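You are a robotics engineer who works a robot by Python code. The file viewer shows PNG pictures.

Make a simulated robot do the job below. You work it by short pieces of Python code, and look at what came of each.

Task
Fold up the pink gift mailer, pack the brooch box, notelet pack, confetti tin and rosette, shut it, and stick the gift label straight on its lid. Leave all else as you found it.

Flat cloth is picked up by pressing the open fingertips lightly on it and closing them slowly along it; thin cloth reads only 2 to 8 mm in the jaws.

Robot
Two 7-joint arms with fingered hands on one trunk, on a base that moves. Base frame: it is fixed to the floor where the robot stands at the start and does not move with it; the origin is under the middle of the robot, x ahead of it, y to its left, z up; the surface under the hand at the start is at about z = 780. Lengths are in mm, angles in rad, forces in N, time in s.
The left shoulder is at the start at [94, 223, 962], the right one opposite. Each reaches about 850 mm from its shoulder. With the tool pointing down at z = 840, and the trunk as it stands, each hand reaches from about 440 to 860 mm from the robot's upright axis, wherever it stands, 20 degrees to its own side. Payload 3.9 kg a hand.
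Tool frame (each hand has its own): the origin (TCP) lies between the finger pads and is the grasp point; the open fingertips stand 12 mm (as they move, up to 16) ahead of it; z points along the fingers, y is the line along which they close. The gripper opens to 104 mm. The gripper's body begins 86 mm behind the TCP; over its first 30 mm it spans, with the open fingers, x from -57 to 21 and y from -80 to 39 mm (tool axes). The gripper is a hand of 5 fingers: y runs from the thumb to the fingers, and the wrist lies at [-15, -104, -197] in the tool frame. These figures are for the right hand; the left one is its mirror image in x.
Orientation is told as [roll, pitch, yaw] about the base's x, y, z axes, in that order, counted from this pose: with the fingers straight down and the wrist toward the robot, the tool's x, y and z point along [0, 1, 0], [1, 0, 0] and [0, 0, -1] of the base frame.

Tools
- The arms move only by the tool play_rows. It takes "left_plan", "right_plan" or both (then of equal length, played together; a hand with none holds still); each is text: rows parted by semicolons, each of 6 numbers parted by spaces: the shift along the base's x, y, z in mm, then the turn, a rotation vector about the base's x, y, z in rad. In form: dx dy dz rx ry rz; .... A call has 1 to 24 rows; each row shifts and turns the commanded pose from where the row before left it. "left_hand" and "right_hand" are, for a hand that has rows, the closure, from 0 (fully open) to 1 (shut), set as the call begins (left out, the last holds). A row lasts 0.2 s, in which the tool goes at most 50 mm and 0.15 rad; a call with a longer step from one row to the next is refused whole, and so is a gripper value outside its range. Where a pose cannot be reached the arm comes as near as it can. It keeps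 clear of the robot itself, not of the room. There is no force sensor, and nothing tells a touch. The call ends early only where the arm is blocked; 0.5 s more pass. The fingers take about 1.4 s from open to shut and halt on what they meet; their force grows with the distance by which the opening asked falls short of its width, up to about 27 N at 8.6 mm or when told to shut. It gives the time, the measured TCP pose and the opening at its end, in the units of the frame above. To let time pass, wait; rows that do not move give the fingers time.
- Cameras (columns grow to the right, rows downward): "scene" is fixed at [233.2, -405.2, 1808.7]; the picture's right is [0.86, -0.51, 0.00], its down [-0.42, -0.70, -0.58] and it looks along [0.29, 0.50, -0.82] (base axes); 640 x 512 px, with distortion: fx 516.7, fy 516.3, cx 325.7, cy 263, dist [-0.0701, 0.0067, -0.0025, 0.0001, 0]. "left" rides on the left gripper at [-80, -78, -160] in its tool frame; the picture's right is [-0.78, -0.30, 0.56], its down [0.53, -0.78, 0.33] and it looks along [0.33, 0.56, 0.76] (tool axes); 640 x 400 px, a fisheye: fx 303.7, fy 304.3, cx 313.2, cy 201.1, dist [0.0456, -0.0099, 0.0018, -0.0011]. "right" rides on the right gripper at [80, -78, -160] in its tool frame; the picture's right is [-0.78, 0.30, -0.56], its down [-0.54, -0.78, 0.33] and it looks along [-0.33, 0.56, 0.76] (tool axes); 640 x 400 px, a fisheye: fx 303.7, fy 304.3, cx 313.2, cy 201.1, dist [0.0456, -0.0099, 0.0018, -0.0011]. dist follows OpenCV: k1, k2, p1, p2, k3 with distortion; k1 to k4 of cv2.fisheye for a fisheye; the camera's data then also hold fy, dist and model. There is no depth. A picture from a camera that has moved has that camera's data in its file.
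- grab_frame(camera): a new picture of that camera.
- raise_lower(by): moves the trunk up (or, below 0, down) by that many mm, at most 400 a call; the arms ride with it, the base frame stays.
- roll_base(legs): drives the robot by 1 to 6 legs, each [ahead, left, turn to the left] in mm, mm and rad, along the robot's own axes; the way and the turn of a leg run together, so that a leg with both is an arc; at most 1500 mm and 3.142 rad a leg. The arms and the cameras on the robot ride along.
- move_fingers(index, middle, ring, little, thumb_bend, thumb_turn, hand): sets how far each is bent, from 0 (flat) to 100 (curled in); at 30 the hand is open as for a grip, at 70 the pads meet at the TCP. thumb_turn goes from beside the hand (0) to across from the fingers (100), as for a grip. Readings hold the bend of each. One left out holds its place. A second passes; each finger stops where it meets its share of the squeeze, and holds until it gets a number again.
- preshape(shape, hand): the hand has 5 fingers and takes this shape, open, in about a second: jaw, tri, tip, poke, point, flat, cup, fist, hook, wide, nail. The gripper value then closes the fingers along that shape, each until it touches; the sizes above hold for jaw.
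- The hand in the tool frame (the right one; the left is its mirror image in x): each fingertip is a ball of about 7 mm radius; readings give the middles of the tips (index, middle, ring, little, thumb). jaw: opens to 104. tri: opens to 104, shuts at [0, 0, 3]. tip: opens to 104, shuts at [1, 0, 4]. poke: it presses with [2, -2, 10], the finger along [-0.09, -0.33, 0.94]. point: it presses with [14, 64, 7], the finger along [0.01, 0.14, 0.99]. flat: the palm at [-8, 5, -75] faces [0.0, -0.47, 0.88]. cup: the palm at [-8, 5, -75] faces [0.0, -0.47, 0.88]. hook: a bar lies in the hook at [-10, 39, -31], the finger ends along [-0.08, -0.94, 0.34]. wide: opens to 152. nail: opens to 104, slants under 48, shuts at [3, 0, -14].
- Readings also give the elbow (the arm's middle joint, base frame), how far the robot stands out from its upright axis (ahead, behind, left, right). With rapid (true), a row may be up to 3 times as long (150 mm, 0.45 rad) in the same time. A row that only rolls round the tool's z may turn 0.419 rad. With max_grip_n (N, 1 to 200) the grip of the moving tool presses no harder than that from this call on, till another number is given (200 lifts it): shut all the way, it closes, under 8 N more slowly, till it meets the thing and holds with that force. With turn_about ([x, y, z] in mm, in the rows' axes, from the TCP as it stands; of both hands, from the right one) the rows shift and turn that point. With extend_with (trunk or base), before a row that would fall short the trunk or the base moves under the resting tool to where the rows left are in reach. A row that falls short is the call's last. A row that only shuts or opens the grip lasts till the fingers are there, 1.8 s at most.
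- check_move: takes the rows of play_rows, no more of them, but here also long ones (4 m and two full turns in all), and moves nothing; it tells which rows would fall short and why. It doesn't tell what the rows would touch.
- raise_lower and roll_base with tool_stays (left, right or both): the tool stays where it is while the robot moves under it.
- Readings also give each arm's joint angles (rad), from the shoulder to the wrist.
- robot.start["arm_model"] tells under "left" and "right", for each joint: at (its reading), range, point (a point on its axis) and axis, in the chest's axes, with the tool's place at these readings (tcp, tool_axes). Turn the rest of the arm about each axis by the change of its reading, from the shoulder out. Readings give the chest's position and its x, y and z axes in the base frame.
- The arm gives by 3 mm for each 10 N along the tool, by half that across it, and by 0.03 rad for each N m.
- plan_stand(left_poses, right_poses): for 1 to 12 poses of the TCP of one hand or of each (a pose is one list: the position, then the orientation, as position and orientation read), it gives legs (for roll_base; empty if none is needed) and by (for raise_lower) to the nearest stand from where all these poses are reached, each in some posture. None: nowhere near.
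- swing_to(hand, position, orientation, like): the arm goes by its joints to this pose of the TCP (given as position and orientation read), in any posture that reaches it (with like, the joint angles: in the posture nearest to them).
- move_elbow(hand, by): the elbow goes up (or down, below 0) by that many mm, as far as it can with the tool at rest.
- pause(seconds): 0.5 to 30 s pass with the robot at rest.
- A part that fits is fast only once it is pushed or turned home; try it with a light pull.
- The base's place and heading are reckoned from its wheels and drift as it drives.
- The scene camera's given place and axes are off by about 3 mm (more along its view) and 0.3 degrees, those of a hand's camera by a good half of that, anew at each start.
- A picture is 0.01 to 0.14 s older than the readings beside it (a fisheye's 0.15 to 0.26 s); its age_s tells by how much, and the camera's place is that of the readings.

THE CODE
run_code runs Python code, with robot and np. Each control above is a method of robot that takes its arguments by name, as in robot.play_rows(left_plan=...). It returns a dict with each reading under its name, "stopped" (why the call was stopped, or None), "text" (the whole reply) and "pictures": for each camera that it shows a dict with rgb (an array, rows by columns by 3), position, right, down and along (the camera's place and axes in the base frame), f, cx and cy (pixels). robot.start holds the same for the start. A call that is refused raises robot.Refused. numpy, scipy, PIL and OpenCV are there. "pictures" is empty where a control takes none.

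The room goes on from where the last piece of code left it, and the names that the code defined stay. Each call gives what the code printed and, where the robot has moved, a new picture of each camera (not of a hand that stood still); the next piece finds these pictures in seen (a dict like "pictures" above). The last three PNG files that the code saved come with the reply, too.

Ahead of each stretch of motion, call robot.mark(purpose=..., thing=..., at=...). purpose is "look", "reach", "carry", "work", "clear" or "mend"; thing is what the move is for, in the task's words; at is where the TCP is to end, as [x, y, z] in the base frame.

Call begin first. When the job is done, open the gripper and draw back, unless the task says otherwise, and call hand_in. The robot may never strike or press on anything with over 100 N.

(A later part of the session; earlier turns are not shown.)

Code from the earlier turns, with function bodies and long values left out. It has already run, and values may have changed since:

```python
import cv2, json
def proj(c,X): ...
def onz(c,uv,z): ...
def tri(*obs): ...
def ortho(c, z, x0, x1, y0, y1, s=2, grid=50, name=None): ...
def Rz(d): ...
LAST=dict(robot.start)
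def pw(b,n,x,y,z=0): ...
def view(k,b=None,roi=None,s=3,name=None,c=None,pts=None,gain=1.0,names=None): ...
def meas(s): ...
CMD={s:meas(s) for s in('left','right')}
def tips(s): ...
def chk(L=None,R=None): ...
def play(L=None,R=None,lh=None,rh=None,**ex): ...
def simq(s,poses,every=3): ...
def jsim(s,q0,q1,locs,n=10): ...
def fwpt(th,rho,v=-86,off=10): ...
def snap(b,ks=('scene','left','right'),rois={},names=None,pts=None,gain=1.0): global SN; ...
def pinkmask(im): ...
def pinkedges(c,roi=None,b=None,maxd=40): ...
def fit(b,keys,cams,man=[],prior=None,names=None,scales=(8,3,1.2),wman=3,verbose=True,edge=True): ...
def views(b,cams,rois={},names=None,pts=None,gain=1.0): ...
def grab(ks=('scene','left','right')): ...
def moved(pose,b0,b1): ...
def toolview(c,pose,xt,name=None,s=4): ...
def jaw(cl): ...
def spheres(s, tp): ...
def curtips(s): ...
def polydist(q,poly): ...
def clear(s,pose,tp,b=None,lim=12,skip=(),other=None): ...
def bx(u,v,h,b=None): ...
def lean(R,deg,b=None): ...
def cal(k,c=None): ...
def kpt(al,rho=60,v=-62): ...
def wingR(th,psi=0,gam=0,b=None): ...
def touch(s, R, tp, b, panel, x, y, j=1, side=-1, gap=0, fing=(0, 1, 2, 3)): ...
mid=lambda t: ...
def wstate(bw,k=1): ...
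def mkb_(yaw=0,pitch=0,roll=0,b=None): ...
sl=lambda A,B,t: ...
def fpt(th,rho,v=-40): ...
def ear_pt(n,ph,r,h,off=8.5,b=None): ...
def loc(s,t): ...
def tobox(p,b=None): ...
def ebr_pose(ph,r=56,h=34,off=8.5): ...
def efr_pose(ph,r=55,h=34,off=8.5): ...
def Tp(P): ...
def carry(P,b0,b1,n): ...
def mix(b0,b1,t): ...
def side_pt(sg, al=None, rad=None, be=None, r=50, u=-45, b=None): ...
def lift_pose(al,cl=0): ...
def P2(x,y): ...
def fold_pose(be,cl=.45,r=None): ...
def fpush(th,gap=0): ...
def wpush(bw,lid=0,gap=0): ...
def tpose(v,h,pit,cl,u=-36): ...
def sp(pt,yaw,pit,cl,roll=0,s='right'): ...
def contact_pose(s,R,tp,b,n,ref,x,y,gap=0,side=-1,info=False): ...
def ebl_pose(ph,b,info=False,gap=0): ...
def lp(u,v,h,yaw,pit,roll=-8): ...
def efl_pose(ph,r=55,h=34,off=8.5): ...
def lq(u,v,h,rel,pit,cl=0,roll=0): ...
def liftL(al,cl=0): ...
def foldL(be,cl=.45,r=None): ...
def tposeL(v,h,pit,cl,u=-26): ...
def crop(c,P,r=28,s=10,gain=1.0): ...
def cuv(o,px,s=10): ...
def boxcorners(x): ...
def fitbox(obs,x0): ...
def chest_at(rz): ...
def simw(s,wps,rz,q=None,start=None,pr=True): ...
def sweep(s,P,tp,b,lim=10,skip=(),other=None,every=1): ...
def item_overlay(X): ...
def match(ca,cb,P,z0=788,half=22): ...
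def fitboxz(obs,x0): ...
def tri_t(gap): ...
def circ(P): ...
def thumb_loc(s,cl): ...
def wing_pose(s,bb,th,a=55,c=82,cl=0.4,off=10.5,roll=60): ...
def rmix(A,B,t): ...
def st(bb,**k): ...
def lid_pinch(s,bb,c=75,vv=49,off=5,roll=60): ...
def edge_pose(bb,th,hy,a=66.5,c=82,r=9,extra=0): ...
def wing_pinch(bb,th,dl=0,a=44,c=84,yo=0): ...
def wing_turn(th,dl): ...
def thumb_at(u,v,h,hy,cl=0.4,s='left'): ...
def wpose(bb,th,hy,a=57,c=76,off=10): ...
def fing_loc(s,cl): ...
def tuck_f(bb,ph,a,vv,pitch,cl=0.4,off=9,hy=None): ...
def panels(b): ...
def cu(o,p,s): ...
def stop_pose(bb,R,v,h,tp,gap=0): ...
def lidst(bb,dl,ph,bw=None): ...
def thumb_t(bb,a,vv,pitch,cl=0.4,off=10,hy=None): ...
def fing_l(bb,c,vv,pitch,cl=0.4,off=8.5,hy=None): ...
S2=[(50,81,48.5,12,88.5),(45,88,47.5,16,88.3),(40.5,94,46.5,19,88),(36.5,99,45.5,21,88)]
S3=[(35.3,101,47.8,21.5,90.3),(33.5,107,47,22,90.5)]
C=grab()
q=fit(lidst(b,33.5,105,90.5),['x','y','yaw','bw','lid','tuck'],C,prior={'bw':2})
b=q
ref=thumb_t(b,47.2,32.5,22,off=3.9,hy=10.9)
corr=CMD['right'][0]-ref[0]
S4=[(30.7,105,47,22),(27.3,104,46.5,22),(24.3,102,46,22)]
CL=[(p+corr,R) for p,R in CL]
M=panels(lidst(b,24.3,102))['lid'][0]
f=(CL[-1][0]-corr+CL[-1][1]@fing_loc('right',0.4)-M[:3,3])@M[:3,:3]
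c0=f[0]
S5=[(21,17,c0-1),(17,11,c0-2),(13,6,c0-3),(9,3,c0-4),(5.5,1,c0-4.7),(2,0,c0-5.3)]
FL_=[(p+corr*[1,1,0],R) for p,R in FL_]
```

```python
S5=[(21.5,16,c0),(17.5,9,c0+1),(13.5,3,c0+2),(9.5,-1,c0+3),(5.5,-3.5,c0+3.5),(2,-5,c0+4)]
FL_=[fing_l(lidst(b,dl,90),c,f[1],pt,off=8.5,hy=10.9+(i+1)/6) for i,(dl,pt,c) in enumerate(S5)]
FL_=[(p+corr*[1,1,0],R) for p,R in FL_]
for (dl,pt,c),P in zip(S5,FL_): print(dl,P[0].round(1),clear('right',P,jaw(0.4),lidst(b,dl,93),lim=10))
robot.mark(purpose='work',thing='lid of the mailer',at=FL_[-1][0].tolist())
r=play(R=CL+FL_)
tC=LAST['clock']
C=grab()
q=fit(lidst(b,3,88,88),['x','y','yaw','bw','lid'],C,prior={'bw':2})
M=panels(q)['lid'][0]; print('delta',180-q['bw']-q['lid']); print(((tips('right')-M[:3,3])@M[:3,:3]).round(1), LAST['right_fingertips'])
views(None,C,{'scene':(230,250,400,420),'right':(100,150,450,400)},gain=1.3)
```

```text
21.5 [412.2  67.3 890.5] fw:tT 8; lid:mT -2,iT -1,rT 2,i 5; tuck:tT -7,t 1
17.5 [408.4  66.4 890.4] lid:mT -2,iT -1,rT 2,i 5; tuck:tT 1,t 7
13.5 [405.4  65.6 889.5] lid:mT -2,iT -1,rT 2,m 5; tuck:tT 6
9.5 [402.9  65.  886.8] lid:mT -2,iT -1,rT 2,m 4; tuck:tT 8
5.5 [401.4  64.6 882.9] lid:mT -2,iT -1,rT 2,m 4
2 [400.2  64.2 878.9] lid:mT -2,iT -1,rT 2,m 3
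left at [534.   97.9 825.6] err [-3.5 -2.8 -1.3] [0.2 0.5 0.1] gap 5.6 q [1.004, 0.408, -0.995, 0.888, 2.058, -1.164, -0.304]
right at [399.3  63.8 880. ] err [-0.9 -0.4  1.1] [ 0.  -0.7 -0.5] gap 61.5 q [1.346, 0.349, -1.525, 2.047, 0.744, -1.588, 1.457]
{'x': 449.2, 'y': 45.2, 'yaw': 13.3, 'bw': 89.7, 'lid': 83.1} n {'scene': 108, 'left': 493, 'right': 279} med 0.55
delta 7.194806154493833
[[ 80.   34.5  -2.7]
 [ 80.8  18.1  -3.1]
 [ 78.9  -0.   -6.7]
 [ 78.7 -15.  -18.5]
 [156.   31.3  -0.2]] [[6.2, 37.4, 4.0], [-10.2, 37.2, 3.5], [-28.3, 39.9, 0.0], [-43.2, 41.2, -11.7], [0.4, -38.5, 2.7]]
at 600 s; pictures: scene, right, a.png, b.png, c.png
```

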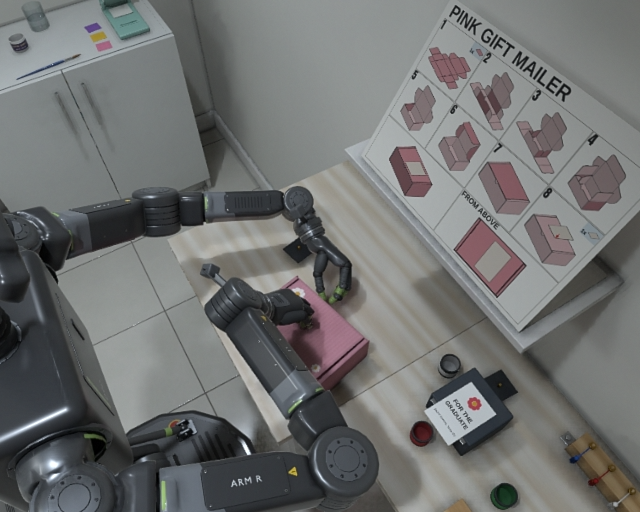

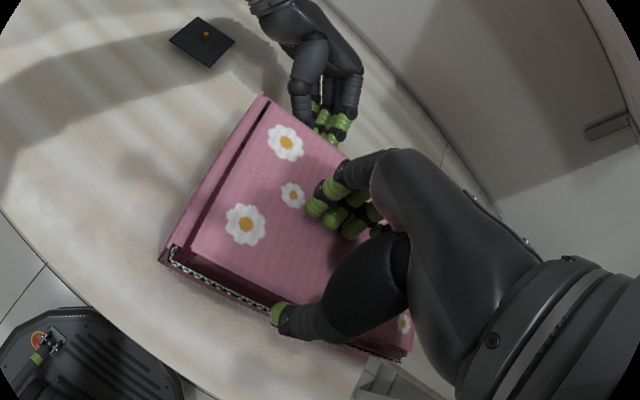

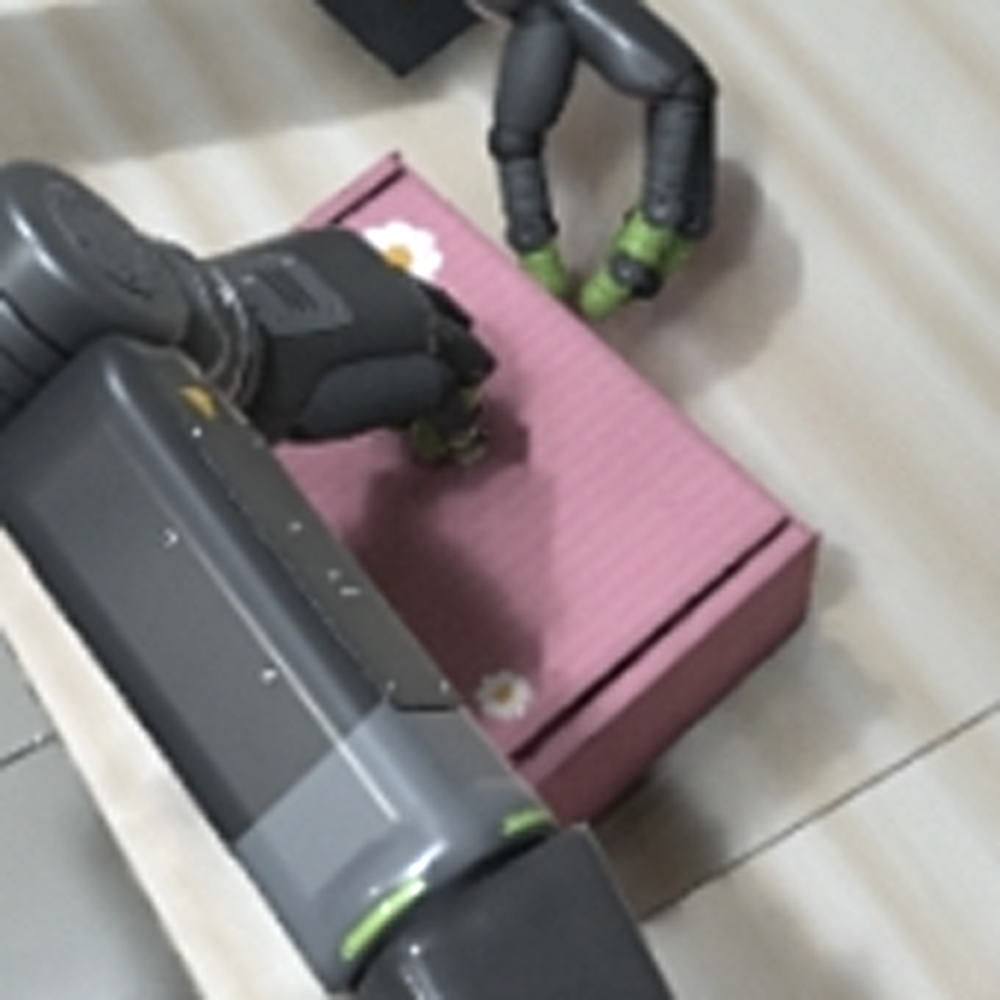

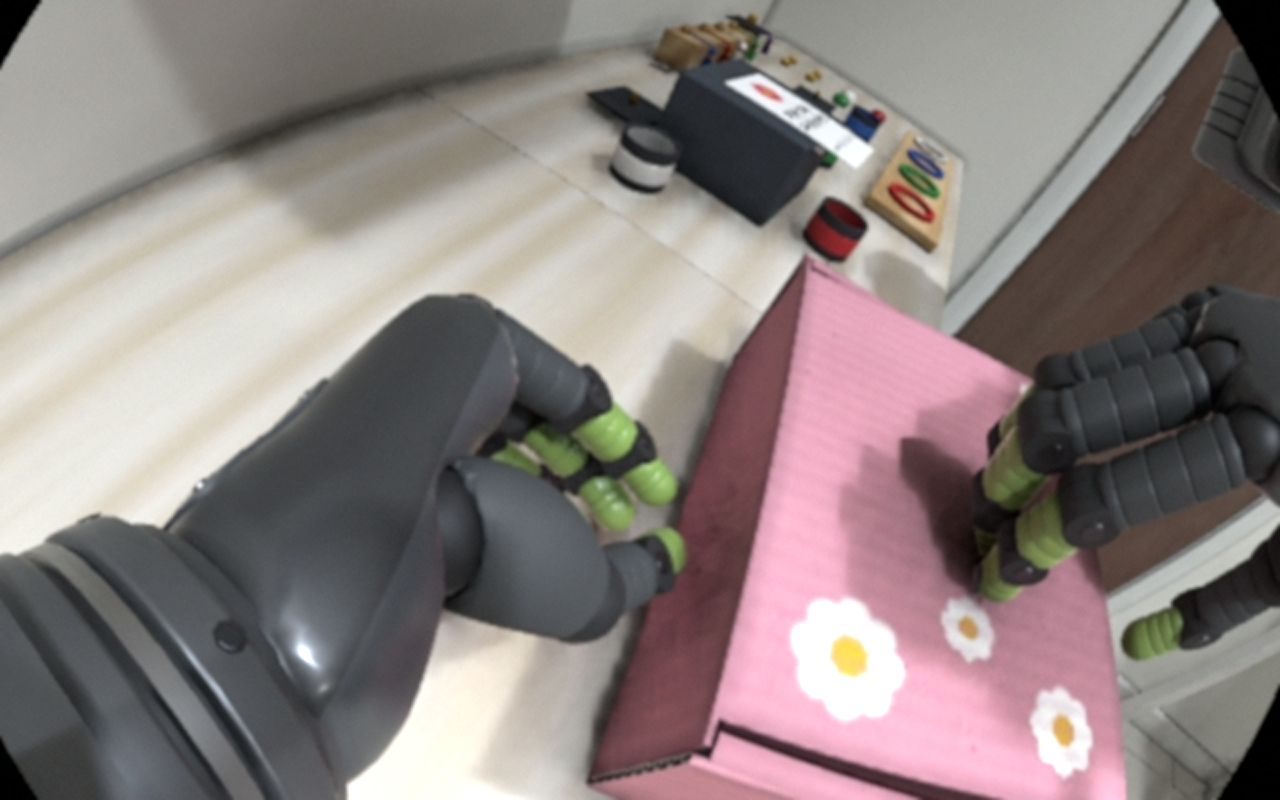

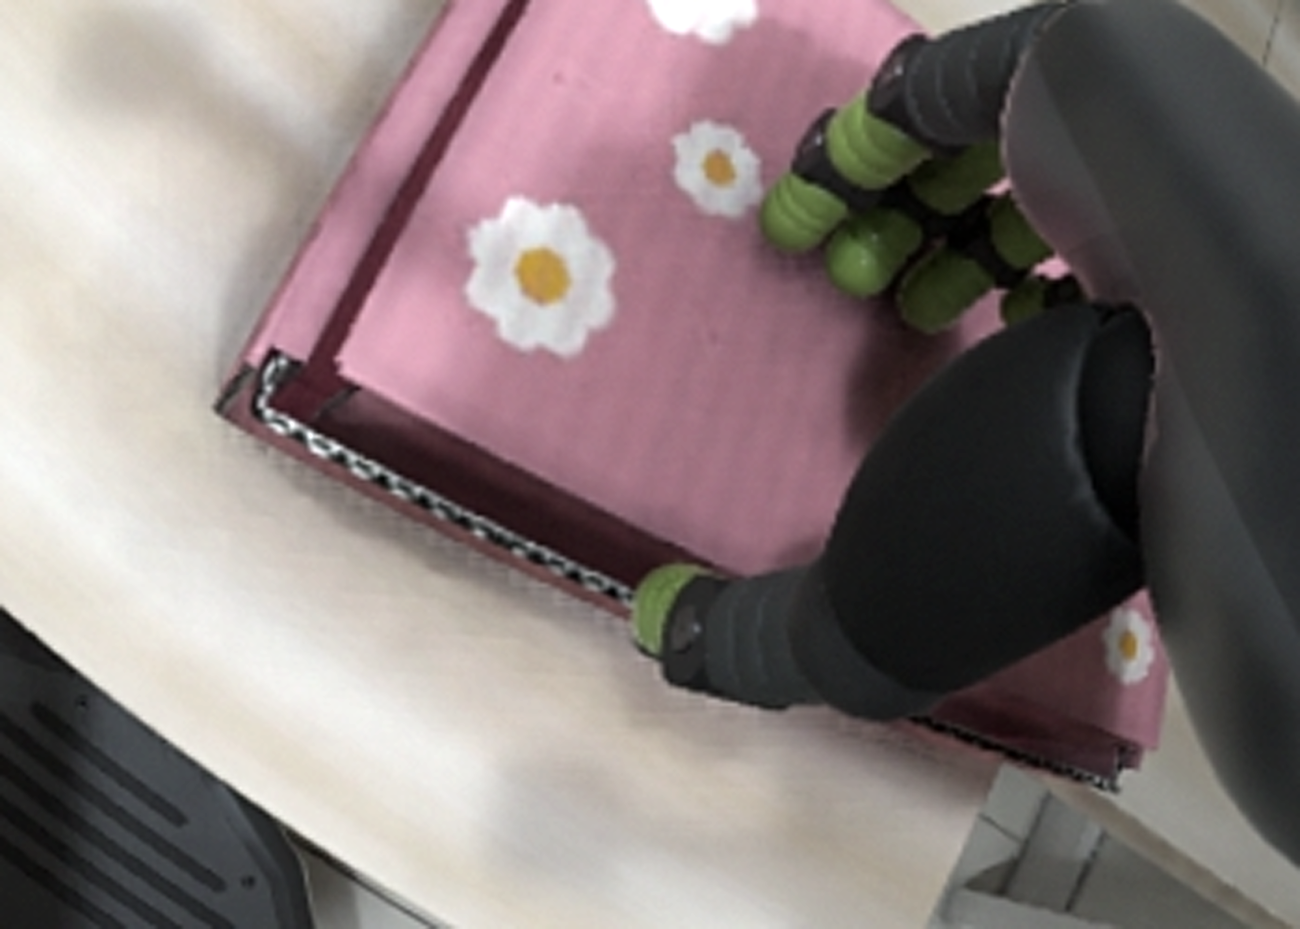

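```python
def flowers(c,amin=3):
    im=c['rgb'].astype(int); R_,G_,B_=im[...,0],im[...,1],im[...,2]
    m=((R_-B_>55)&(G_-B_>35)&(R_>G_+8)).astype(np.uint8)
    n,lab,stt,cen=cv2.connectedComponentsWithStats(m)
    return [(cen[i],stt[i,4]) for i in range(1,n) if stt[i,4]>=amin]
def near(c,uv,r=6):
    f=[(np.linalg.norm(p-uv),p) for p,a in flowers(c,1)]; d,p=min(f,key=lambda t:t[0]); return p if d<r else None
FLW={'A':((425,328),(285,143)),'B':((484,314),(293,196)),'C':((530,365),(245,224))}
PF={}
for k,(l,r_) in FLW.items():
    pl=near(C['left'],np.array(l)); pr=near(C['right'],np.array(r_))
    X,e=tri((C['left'],pl),(C['right'],pr)); PF[k]=X; print(k,pl.round(1),pr.round(1),tobox(X,q).round(1),e)
# lid corner and wall corners
X,e=tri((C['left'],np.array([721,724])/2),(C['right'],np.array([263,96]))); print('lid back-left',tobox(X,q).round(1),e)
for nm_,uv in [('lid front-left',cu((100,150),(338,365),1300/350)),('wall front-left',cu((100,150),(265,415),1300/350)),('spine front-left',cu((100,150),(285,355),1300/350))]:
    print(nm_,[tobox(onz(C['right'],uv,782.5+h),q).round(1).tolist() for h in (78,84,90)])
print(tips('right')[:,2]-782.5)
views(q,C,{'scene':(230,250,400,420),'right':(100,60,450,400)},gain=1.3)
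```

```text
A [424.2 327.8] [285.7 142.2] [37.9 69.3 80.3] [0.6, 0.6]
B [483.8 313.6] [293.  195.1] [-1.1 48.  85.1] [0.8, 0.8]
C [530.9 364.9] [245.5 223.5] [-39.9  71.6  89.9] [0.7, 0.7]
lid back-left [ 66.9 100.6  78.1] [3.5, 3.5]
lid front-left [[-67.6, 94.2, 78.0], [-68.9, 94.8, 84.0], [-70.1, 95.4, 90.0]]
wall front-left [[-80.6, 101.1, 78.0], [-81.5, 101.5, 84.0], [-82.3, 101.9, 90.0]]
spine front-left [[-70.5, 102.7, 78.0], [-71.6, 103.0, 84.0], [-72.8, 103.3, 90.0]]
[ 90.697  91.243  94.567 106.166  97.692]
at 600 s; pictures: a.png, b.png, c.png
```

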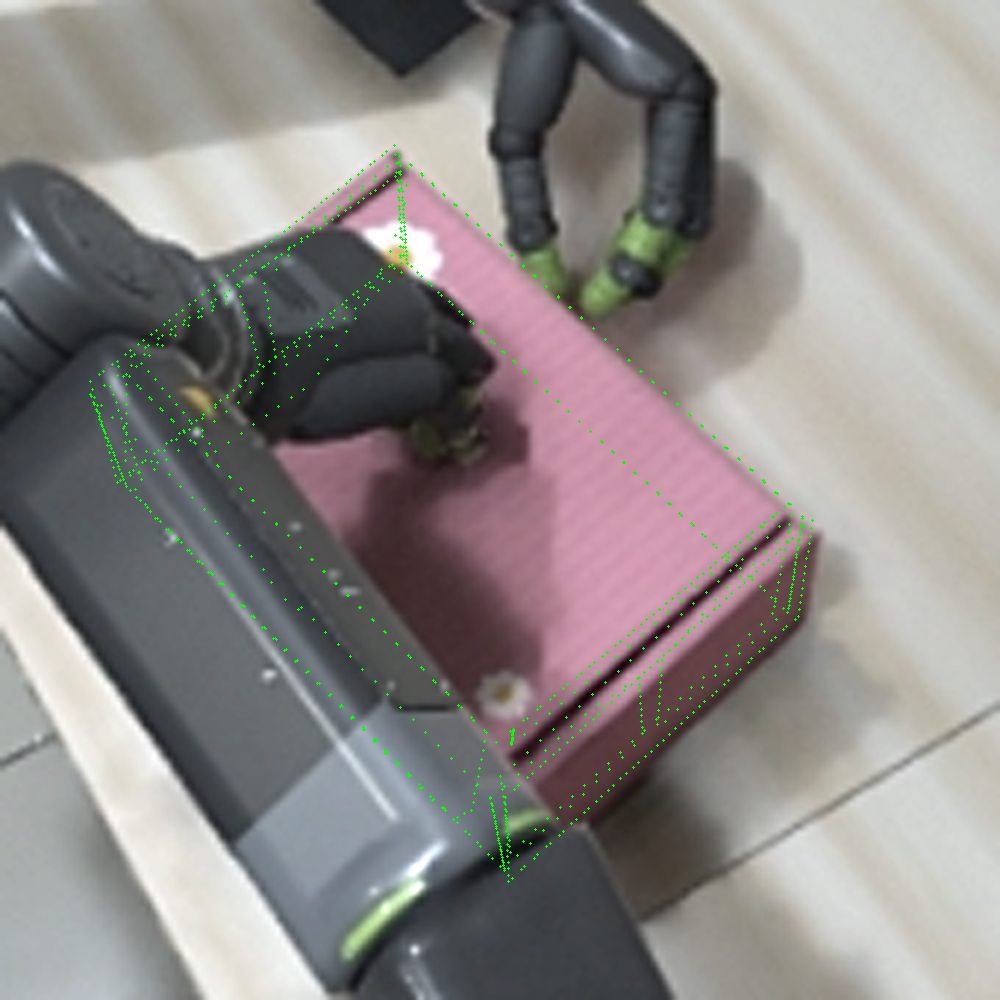

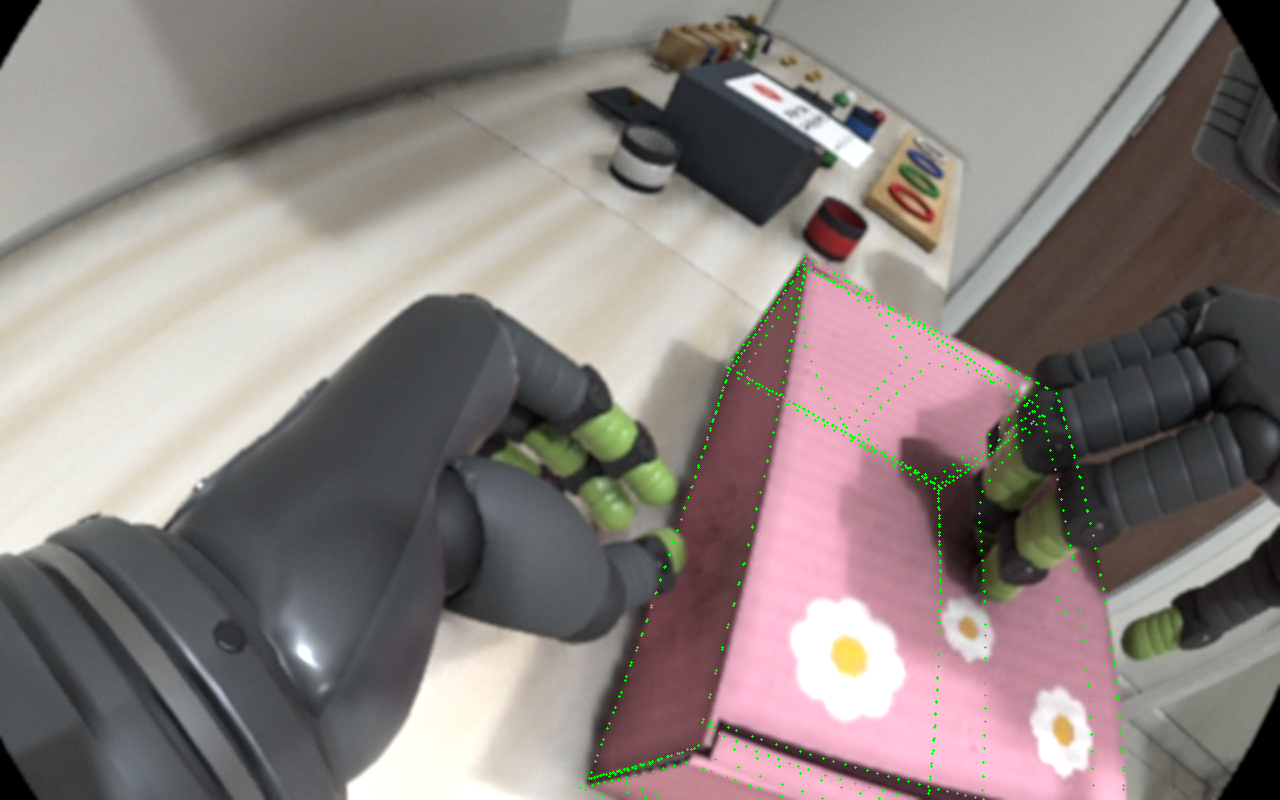

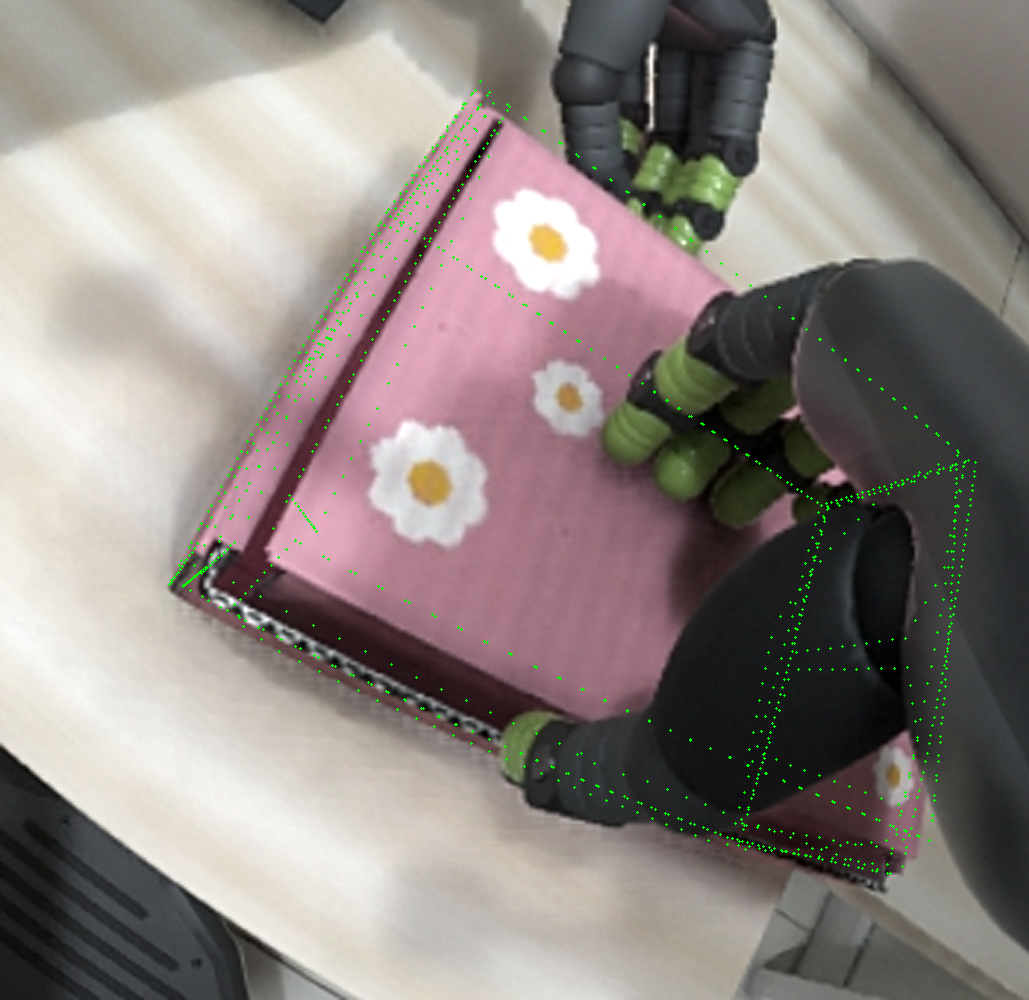

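```python
cur=CMD['right']; Rb=Rz(q['yaw'])
Rp=[(cur[0]+Rb@[-0.5,0,-4],cur[1]),(cur[0]+Rb@[-1,0,-7.5],cur[1]),(cur[0]+Rb@[-1.2,0,-10],cur[1])]
robot.mark(purpose='work',thing='lid of the mailer',at=Rp[-1][0].tolist())
r=play(R=Rp)
C=grab()
def lidmeas(C,PF,bb):
    out={}
    for k,X in PF.items():
        best=None
        for dz in (0,-4,-8,-12,4,8,12):
            pl=near(C['left'],proj(C['left'],X+[0,0,dz]).ravel(),10); pr=near(C['right'],proj(C['right'],X+[0,0,dz]).ravel(),10)
            if pl is not None and pr is not None: best=(pl,pr); break
        if best is None: print(k,'not found'); continue
        Y,e=tri((C['left'],best[0]),(C['right'],best[1])); out[k]=Y; print(k,tobox(Y,bb).round(1),e)
    if 'A' in out and 'C' in out:
        d=out['C']-out['A']; print('slope',np.degrees(np.arctan2(d[2],np.hypot(*d[:2]))).round(1))
    return out
PF2=lidmeas(C,PF,q)
print(tips('right')[:,2]-782.5,LAST['right_fingertips'])
views(None,C,{'scene':(230,250,400,420),'right':(100,60,450,400)},gain=1.3)
```

```text
left at [533.8  97.6 825.8] err [-3.7 -3.1 -1.1] [0.2 0.5 0.1] gap 5.5 q [1.004, 0.407, -0.995, 0.883, 2.058, -1.164, -0.305]
right at [399.4  62.8 872.8] err [ 0.3 -1.1  3.9] [ 0.2 -1.1 -0.5] gap 61.1 q [1.328, 0.351, -1.538, 2.047, 0.712, -1.58, 1.466]
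A [38.9 69.9 77.3] [0.4, 0.4]
B [-0.5 48.7 75.9] [0.4, 0.4]
C [-39.4  71.8  74.2] [0.6, 0.6]
slope -2.2
[83.805 84.317 87.629 99.215 90.184] [[6.2, 37.4, 4.0], [-10.2, 37.2, 3.5], [-28.3, 39.9, 0.0], [-43.2, 41.2, -11.7], [0.4, -38.5, 2.7]]
at 601 s; pictures: scene, right, a.png, b.png, c.png
```

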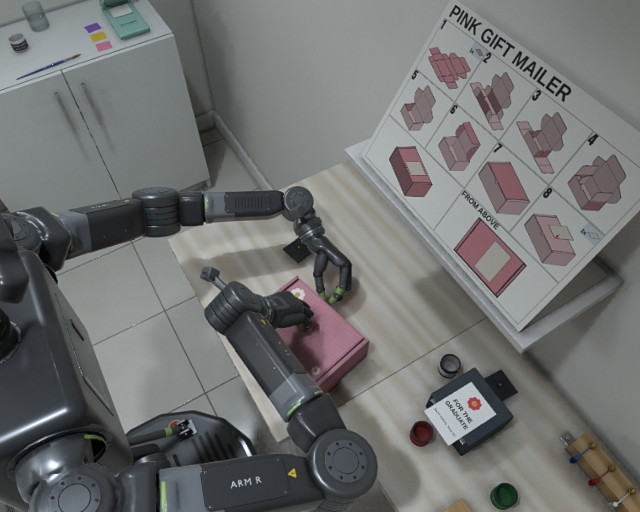

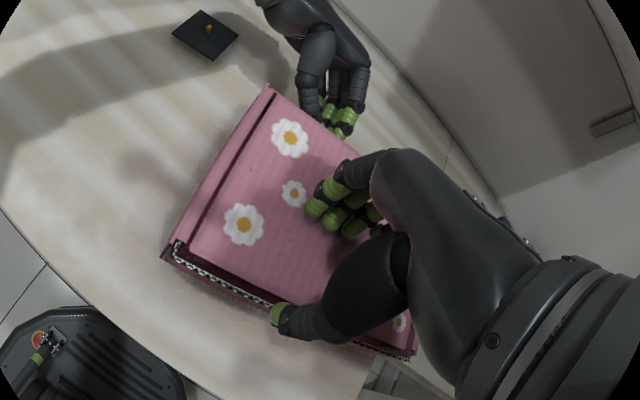

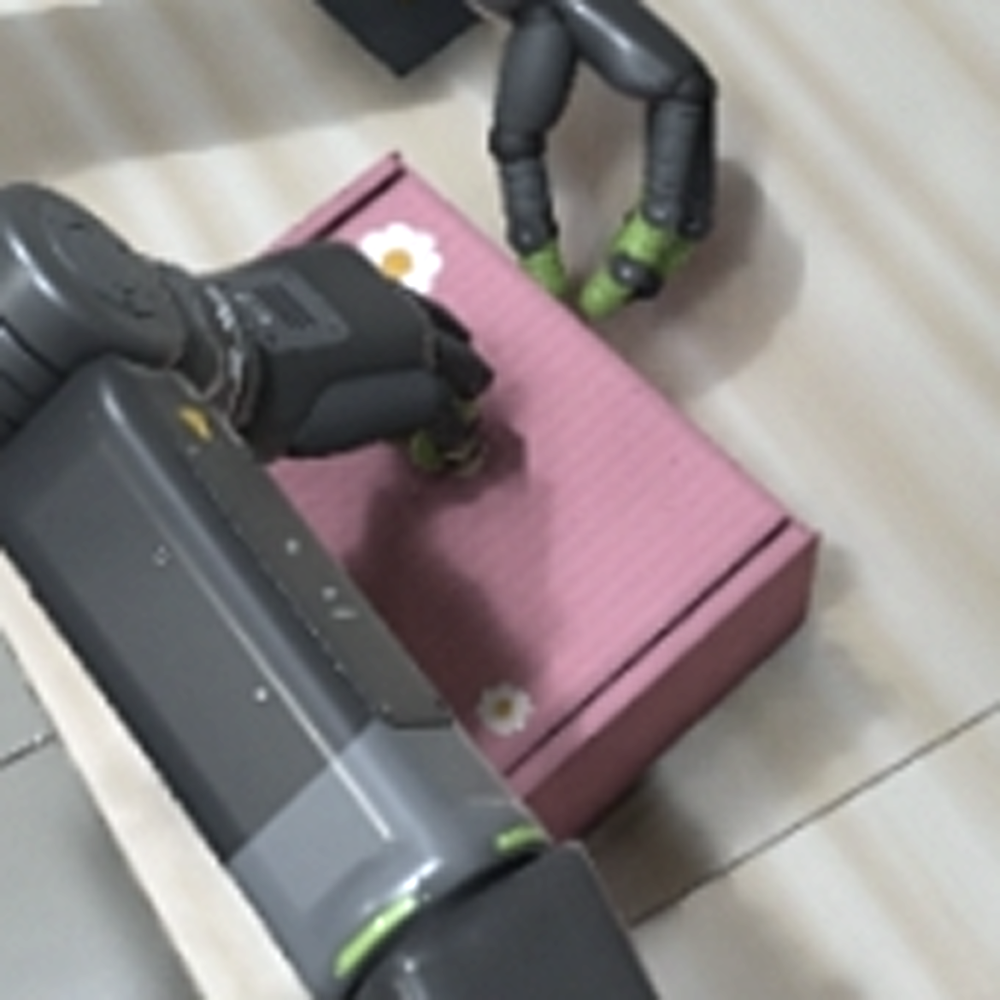

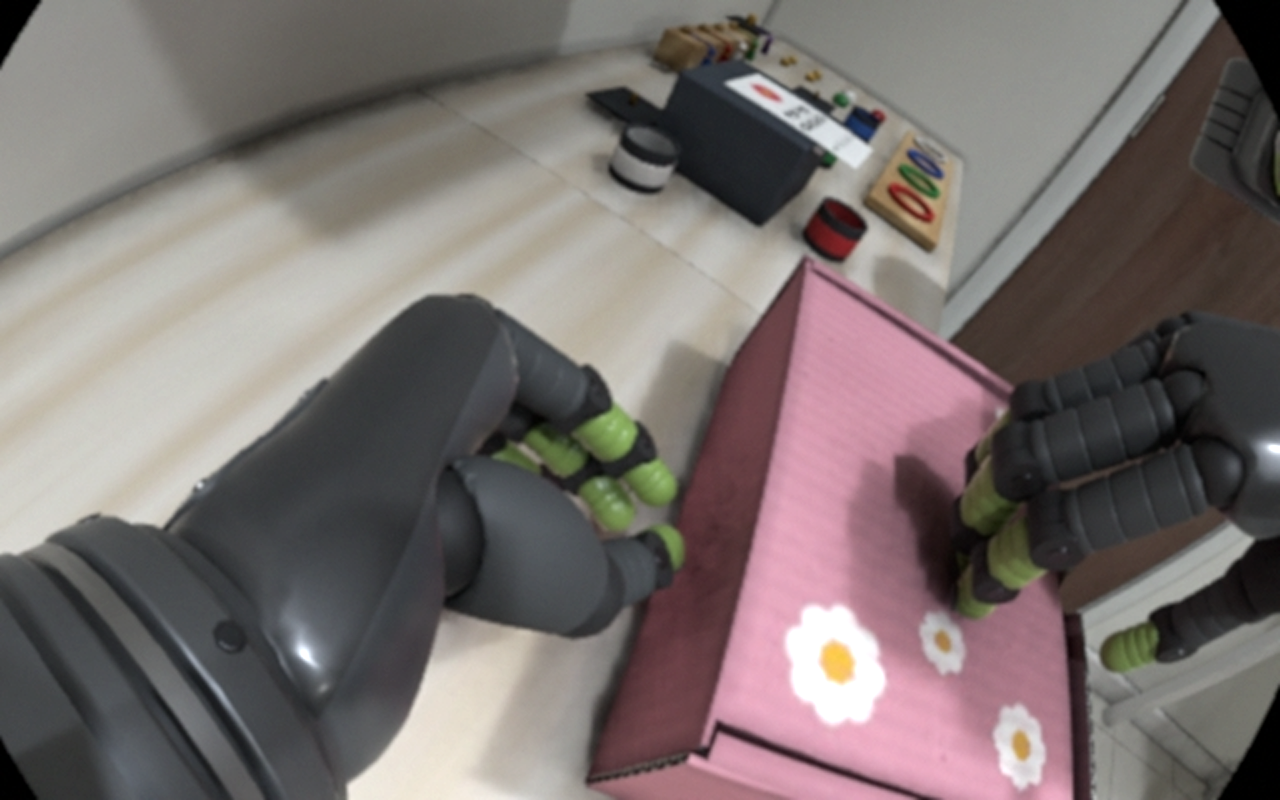

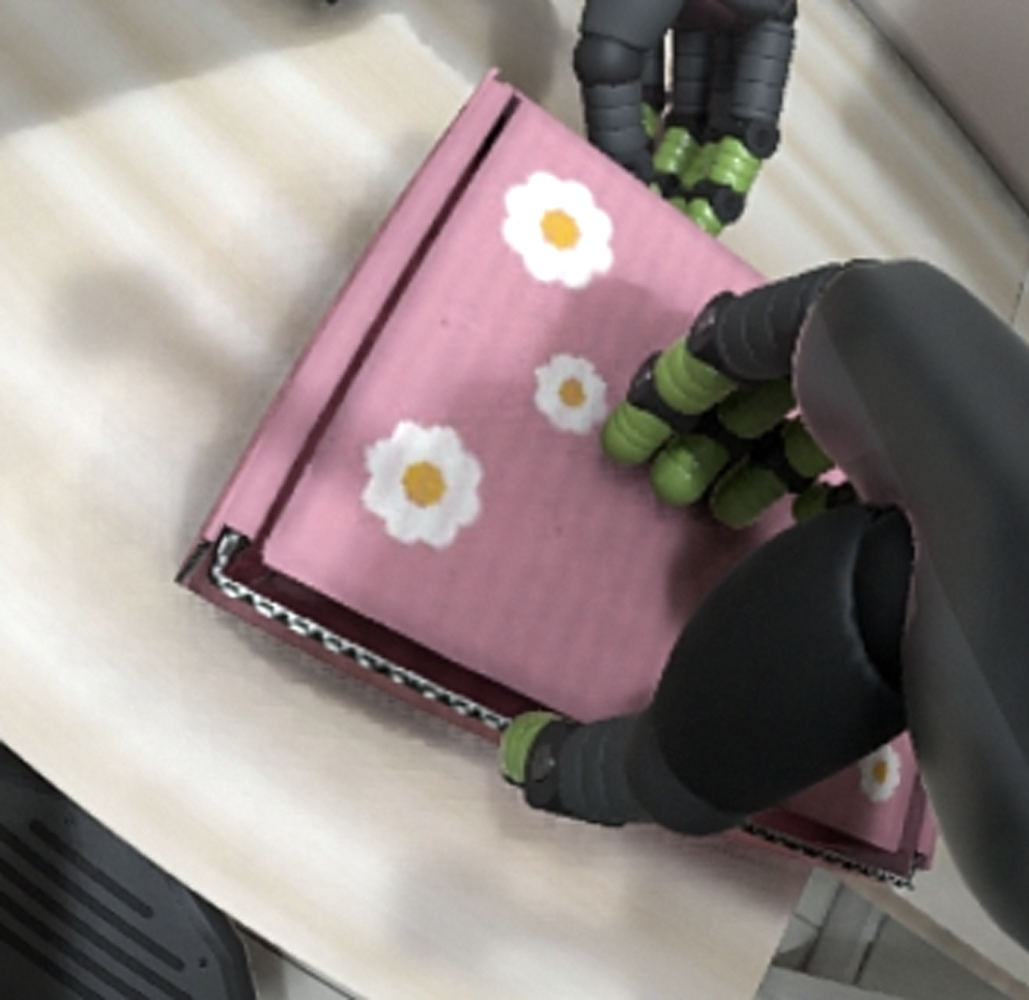

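```python
view('scene',None,(435,190,620,310),7,'a.png',c=C['scene'],gain=1.1)
view('scene',None,(400,345,530,470),8,'b.png',c=C['scene'],gain=1.5)
view('left',None,(290,15,470,140),7,'c.png',c=C['left'],gain=1.6)
```

```text
at 601 s; pictures: a.png, b.png, c.png
```

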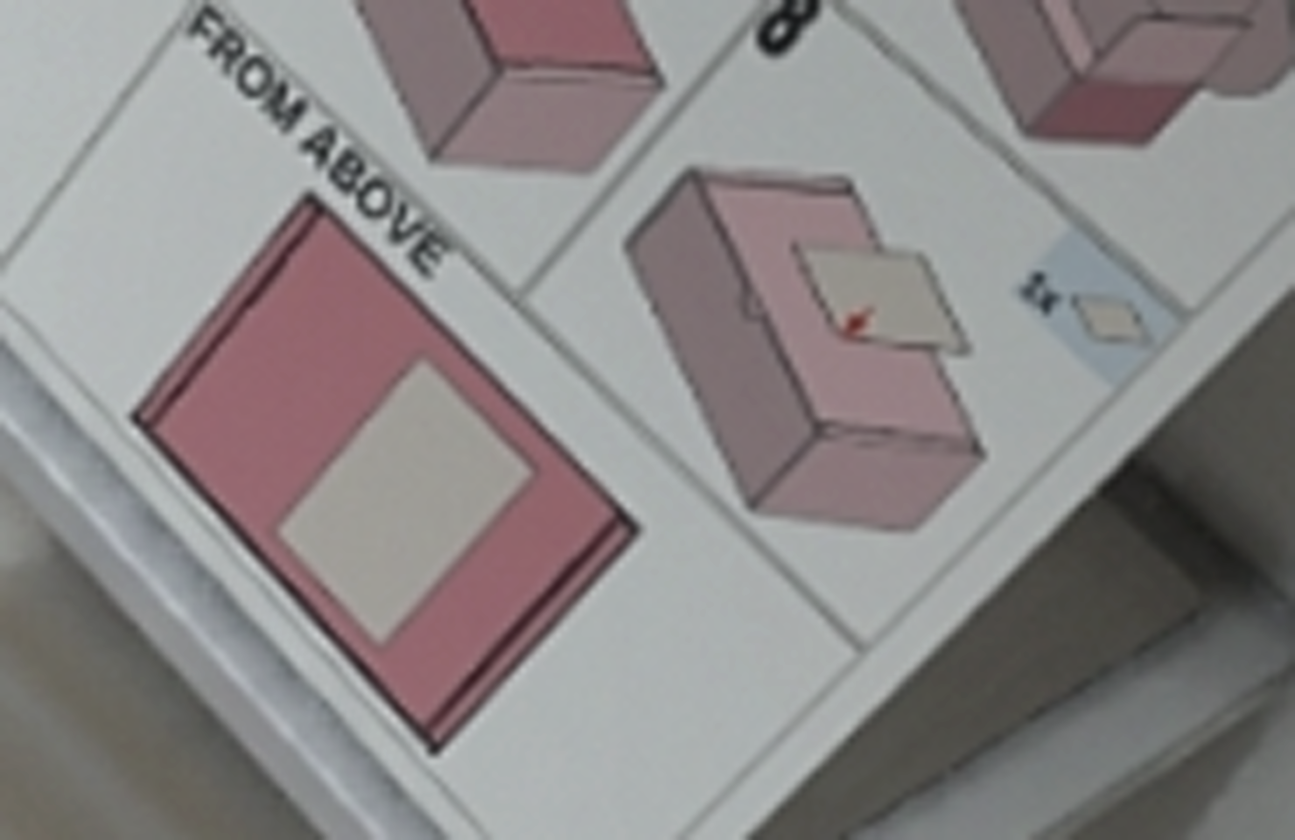

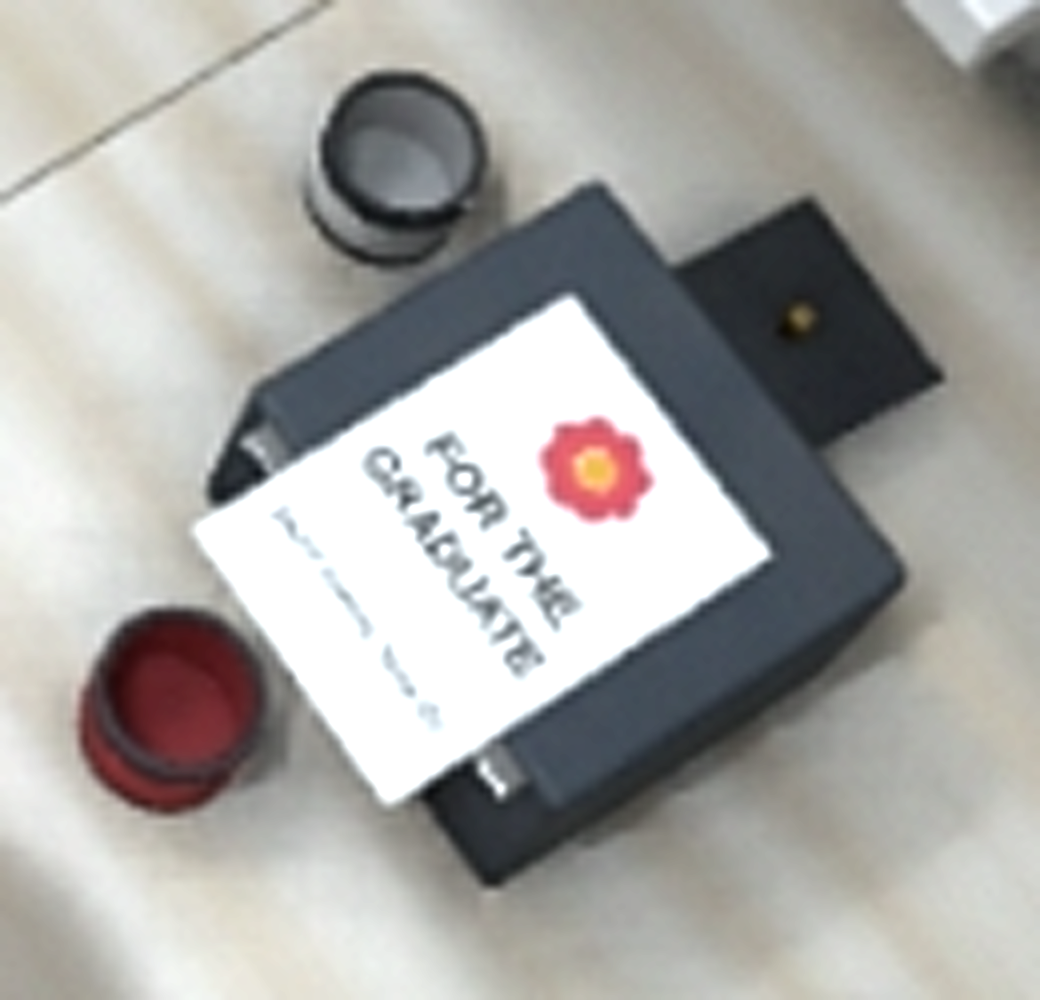

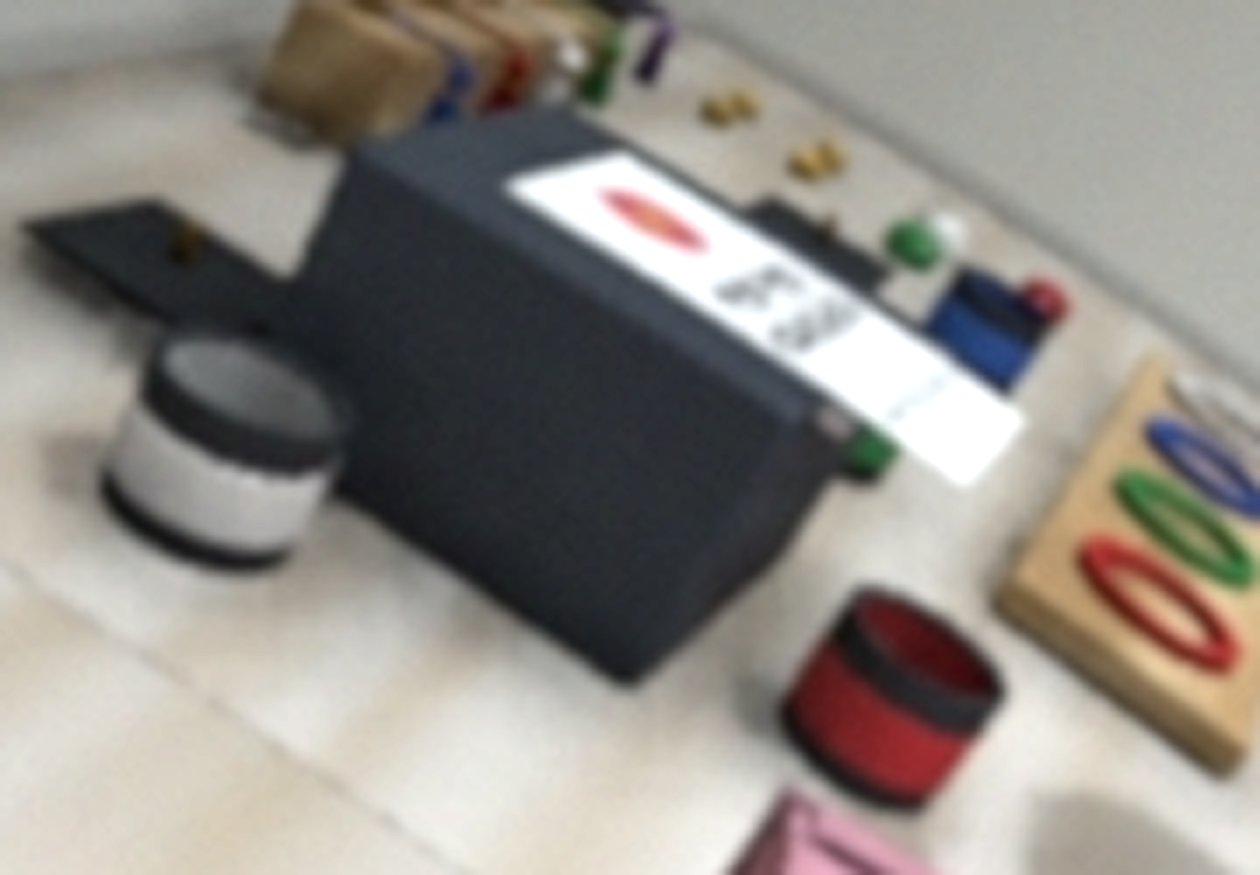

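```python
S_=lambda p:cu((400,345),p,8); L_=lambda p:cu((290,15),p,7)
LB={}
for k,s_,l_ in [('FL',(190,527),(965,489)),('FR',(390,808),(1026,418)),('BR',(775,553),(628,151)),('BL',(570,292),(500,183)),('flower',(596,470),(655,220)),('dBL',(597,178),(350,150)),('dBR',(908,572),(560,108)),('dFL',(252,390),(790,420)),('bar',(255,440),(838,425)),('dFLbot',(207,498),(630,688)),('jar',(178,693),(925,645))]:
    X,e=tri((C['scene'],S_(s_)),(C['left'],L_(l_))); LB[k]=X; print(k,X.round(1),e)
print('w',np.linalg.norm(LB['FL']-LB['FR']),np.linalg.norm(LB['BL']-LB['BR']),'l',np.linalg.norm(LB['FL']-LB['BL']),np.linalg.norm(LB['FR']-LB['BR']))
for z in (858,862):
    P=[onz(C['scene'],S_(p),z) for p in [(190,527),(390,808),(775,553),(570,292)]]; print(z,np.array(P).round(1).tolist())
ortho(C['scene'],860,500,760,-370,-170,s=4,grid=20,name='a.png')
# board picture: label place on the lid
src=np.float32([[312,192],[640,529],[434,755],[131,417]]); dst=np.float32([[0,0],[219,0],[219,146],[0,146]])
Hh=cv2.getPerspectiveTransform(src,dst); print(cv2.perspectiveTransform(np.float32([[[421,357],[537,470],[383,648],[277,530]]]),Hh))
```

```text
FL [ 555.3 -222.7  854.6] [0.6, 0.6]
FR [ 555.8 -300.2  854.7] [1.0, 1.0]
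BR [ 669.8 -300.3  856.8] [0.5, 0.5]
BL [ 670.6 -223.1  855.5] [0.8, 0.8]
flower [ 646.9 -261.9  855.7] [0.6, 0.6]
dBL [ 696.7 -202.4  851.7] [0.1, 0.1]
dBR [ 695.9 -320.1  852.6] [0.4, 0.4]
dFL [ 589.8 -202.3  852. ] [0.9, 0.9]
bar [ 582.4 -213.1  853.3] [1.0, 1.0]
dFLbot [ 589.2 -204.7  781.6] [1.3, 1.3]
jar [ 543.6 -246.7  812.4] [1.6, 1.6]
w 77.47998014847445 77.16343790801533 l 115.26877732055655 114.07549030577977
858 [[553.5, -223.4, 858.0], [553.6, -300.6, 858.0], [668.7, -300.5, 858.0], [668.6, -223.8, 858.0]]
862 [[552.2, -224.2, 862.0], [552.2, -301.0, 862.0], [666.9, -300.9, 862.0], [666.7, -224.6, 862.0]]
[[[ 92.277  17.721]
  [167.339  15.296]
  [168.501 129.101]
  [ 93.182 128.813]]]
at 601 s; pictures: a.png
```

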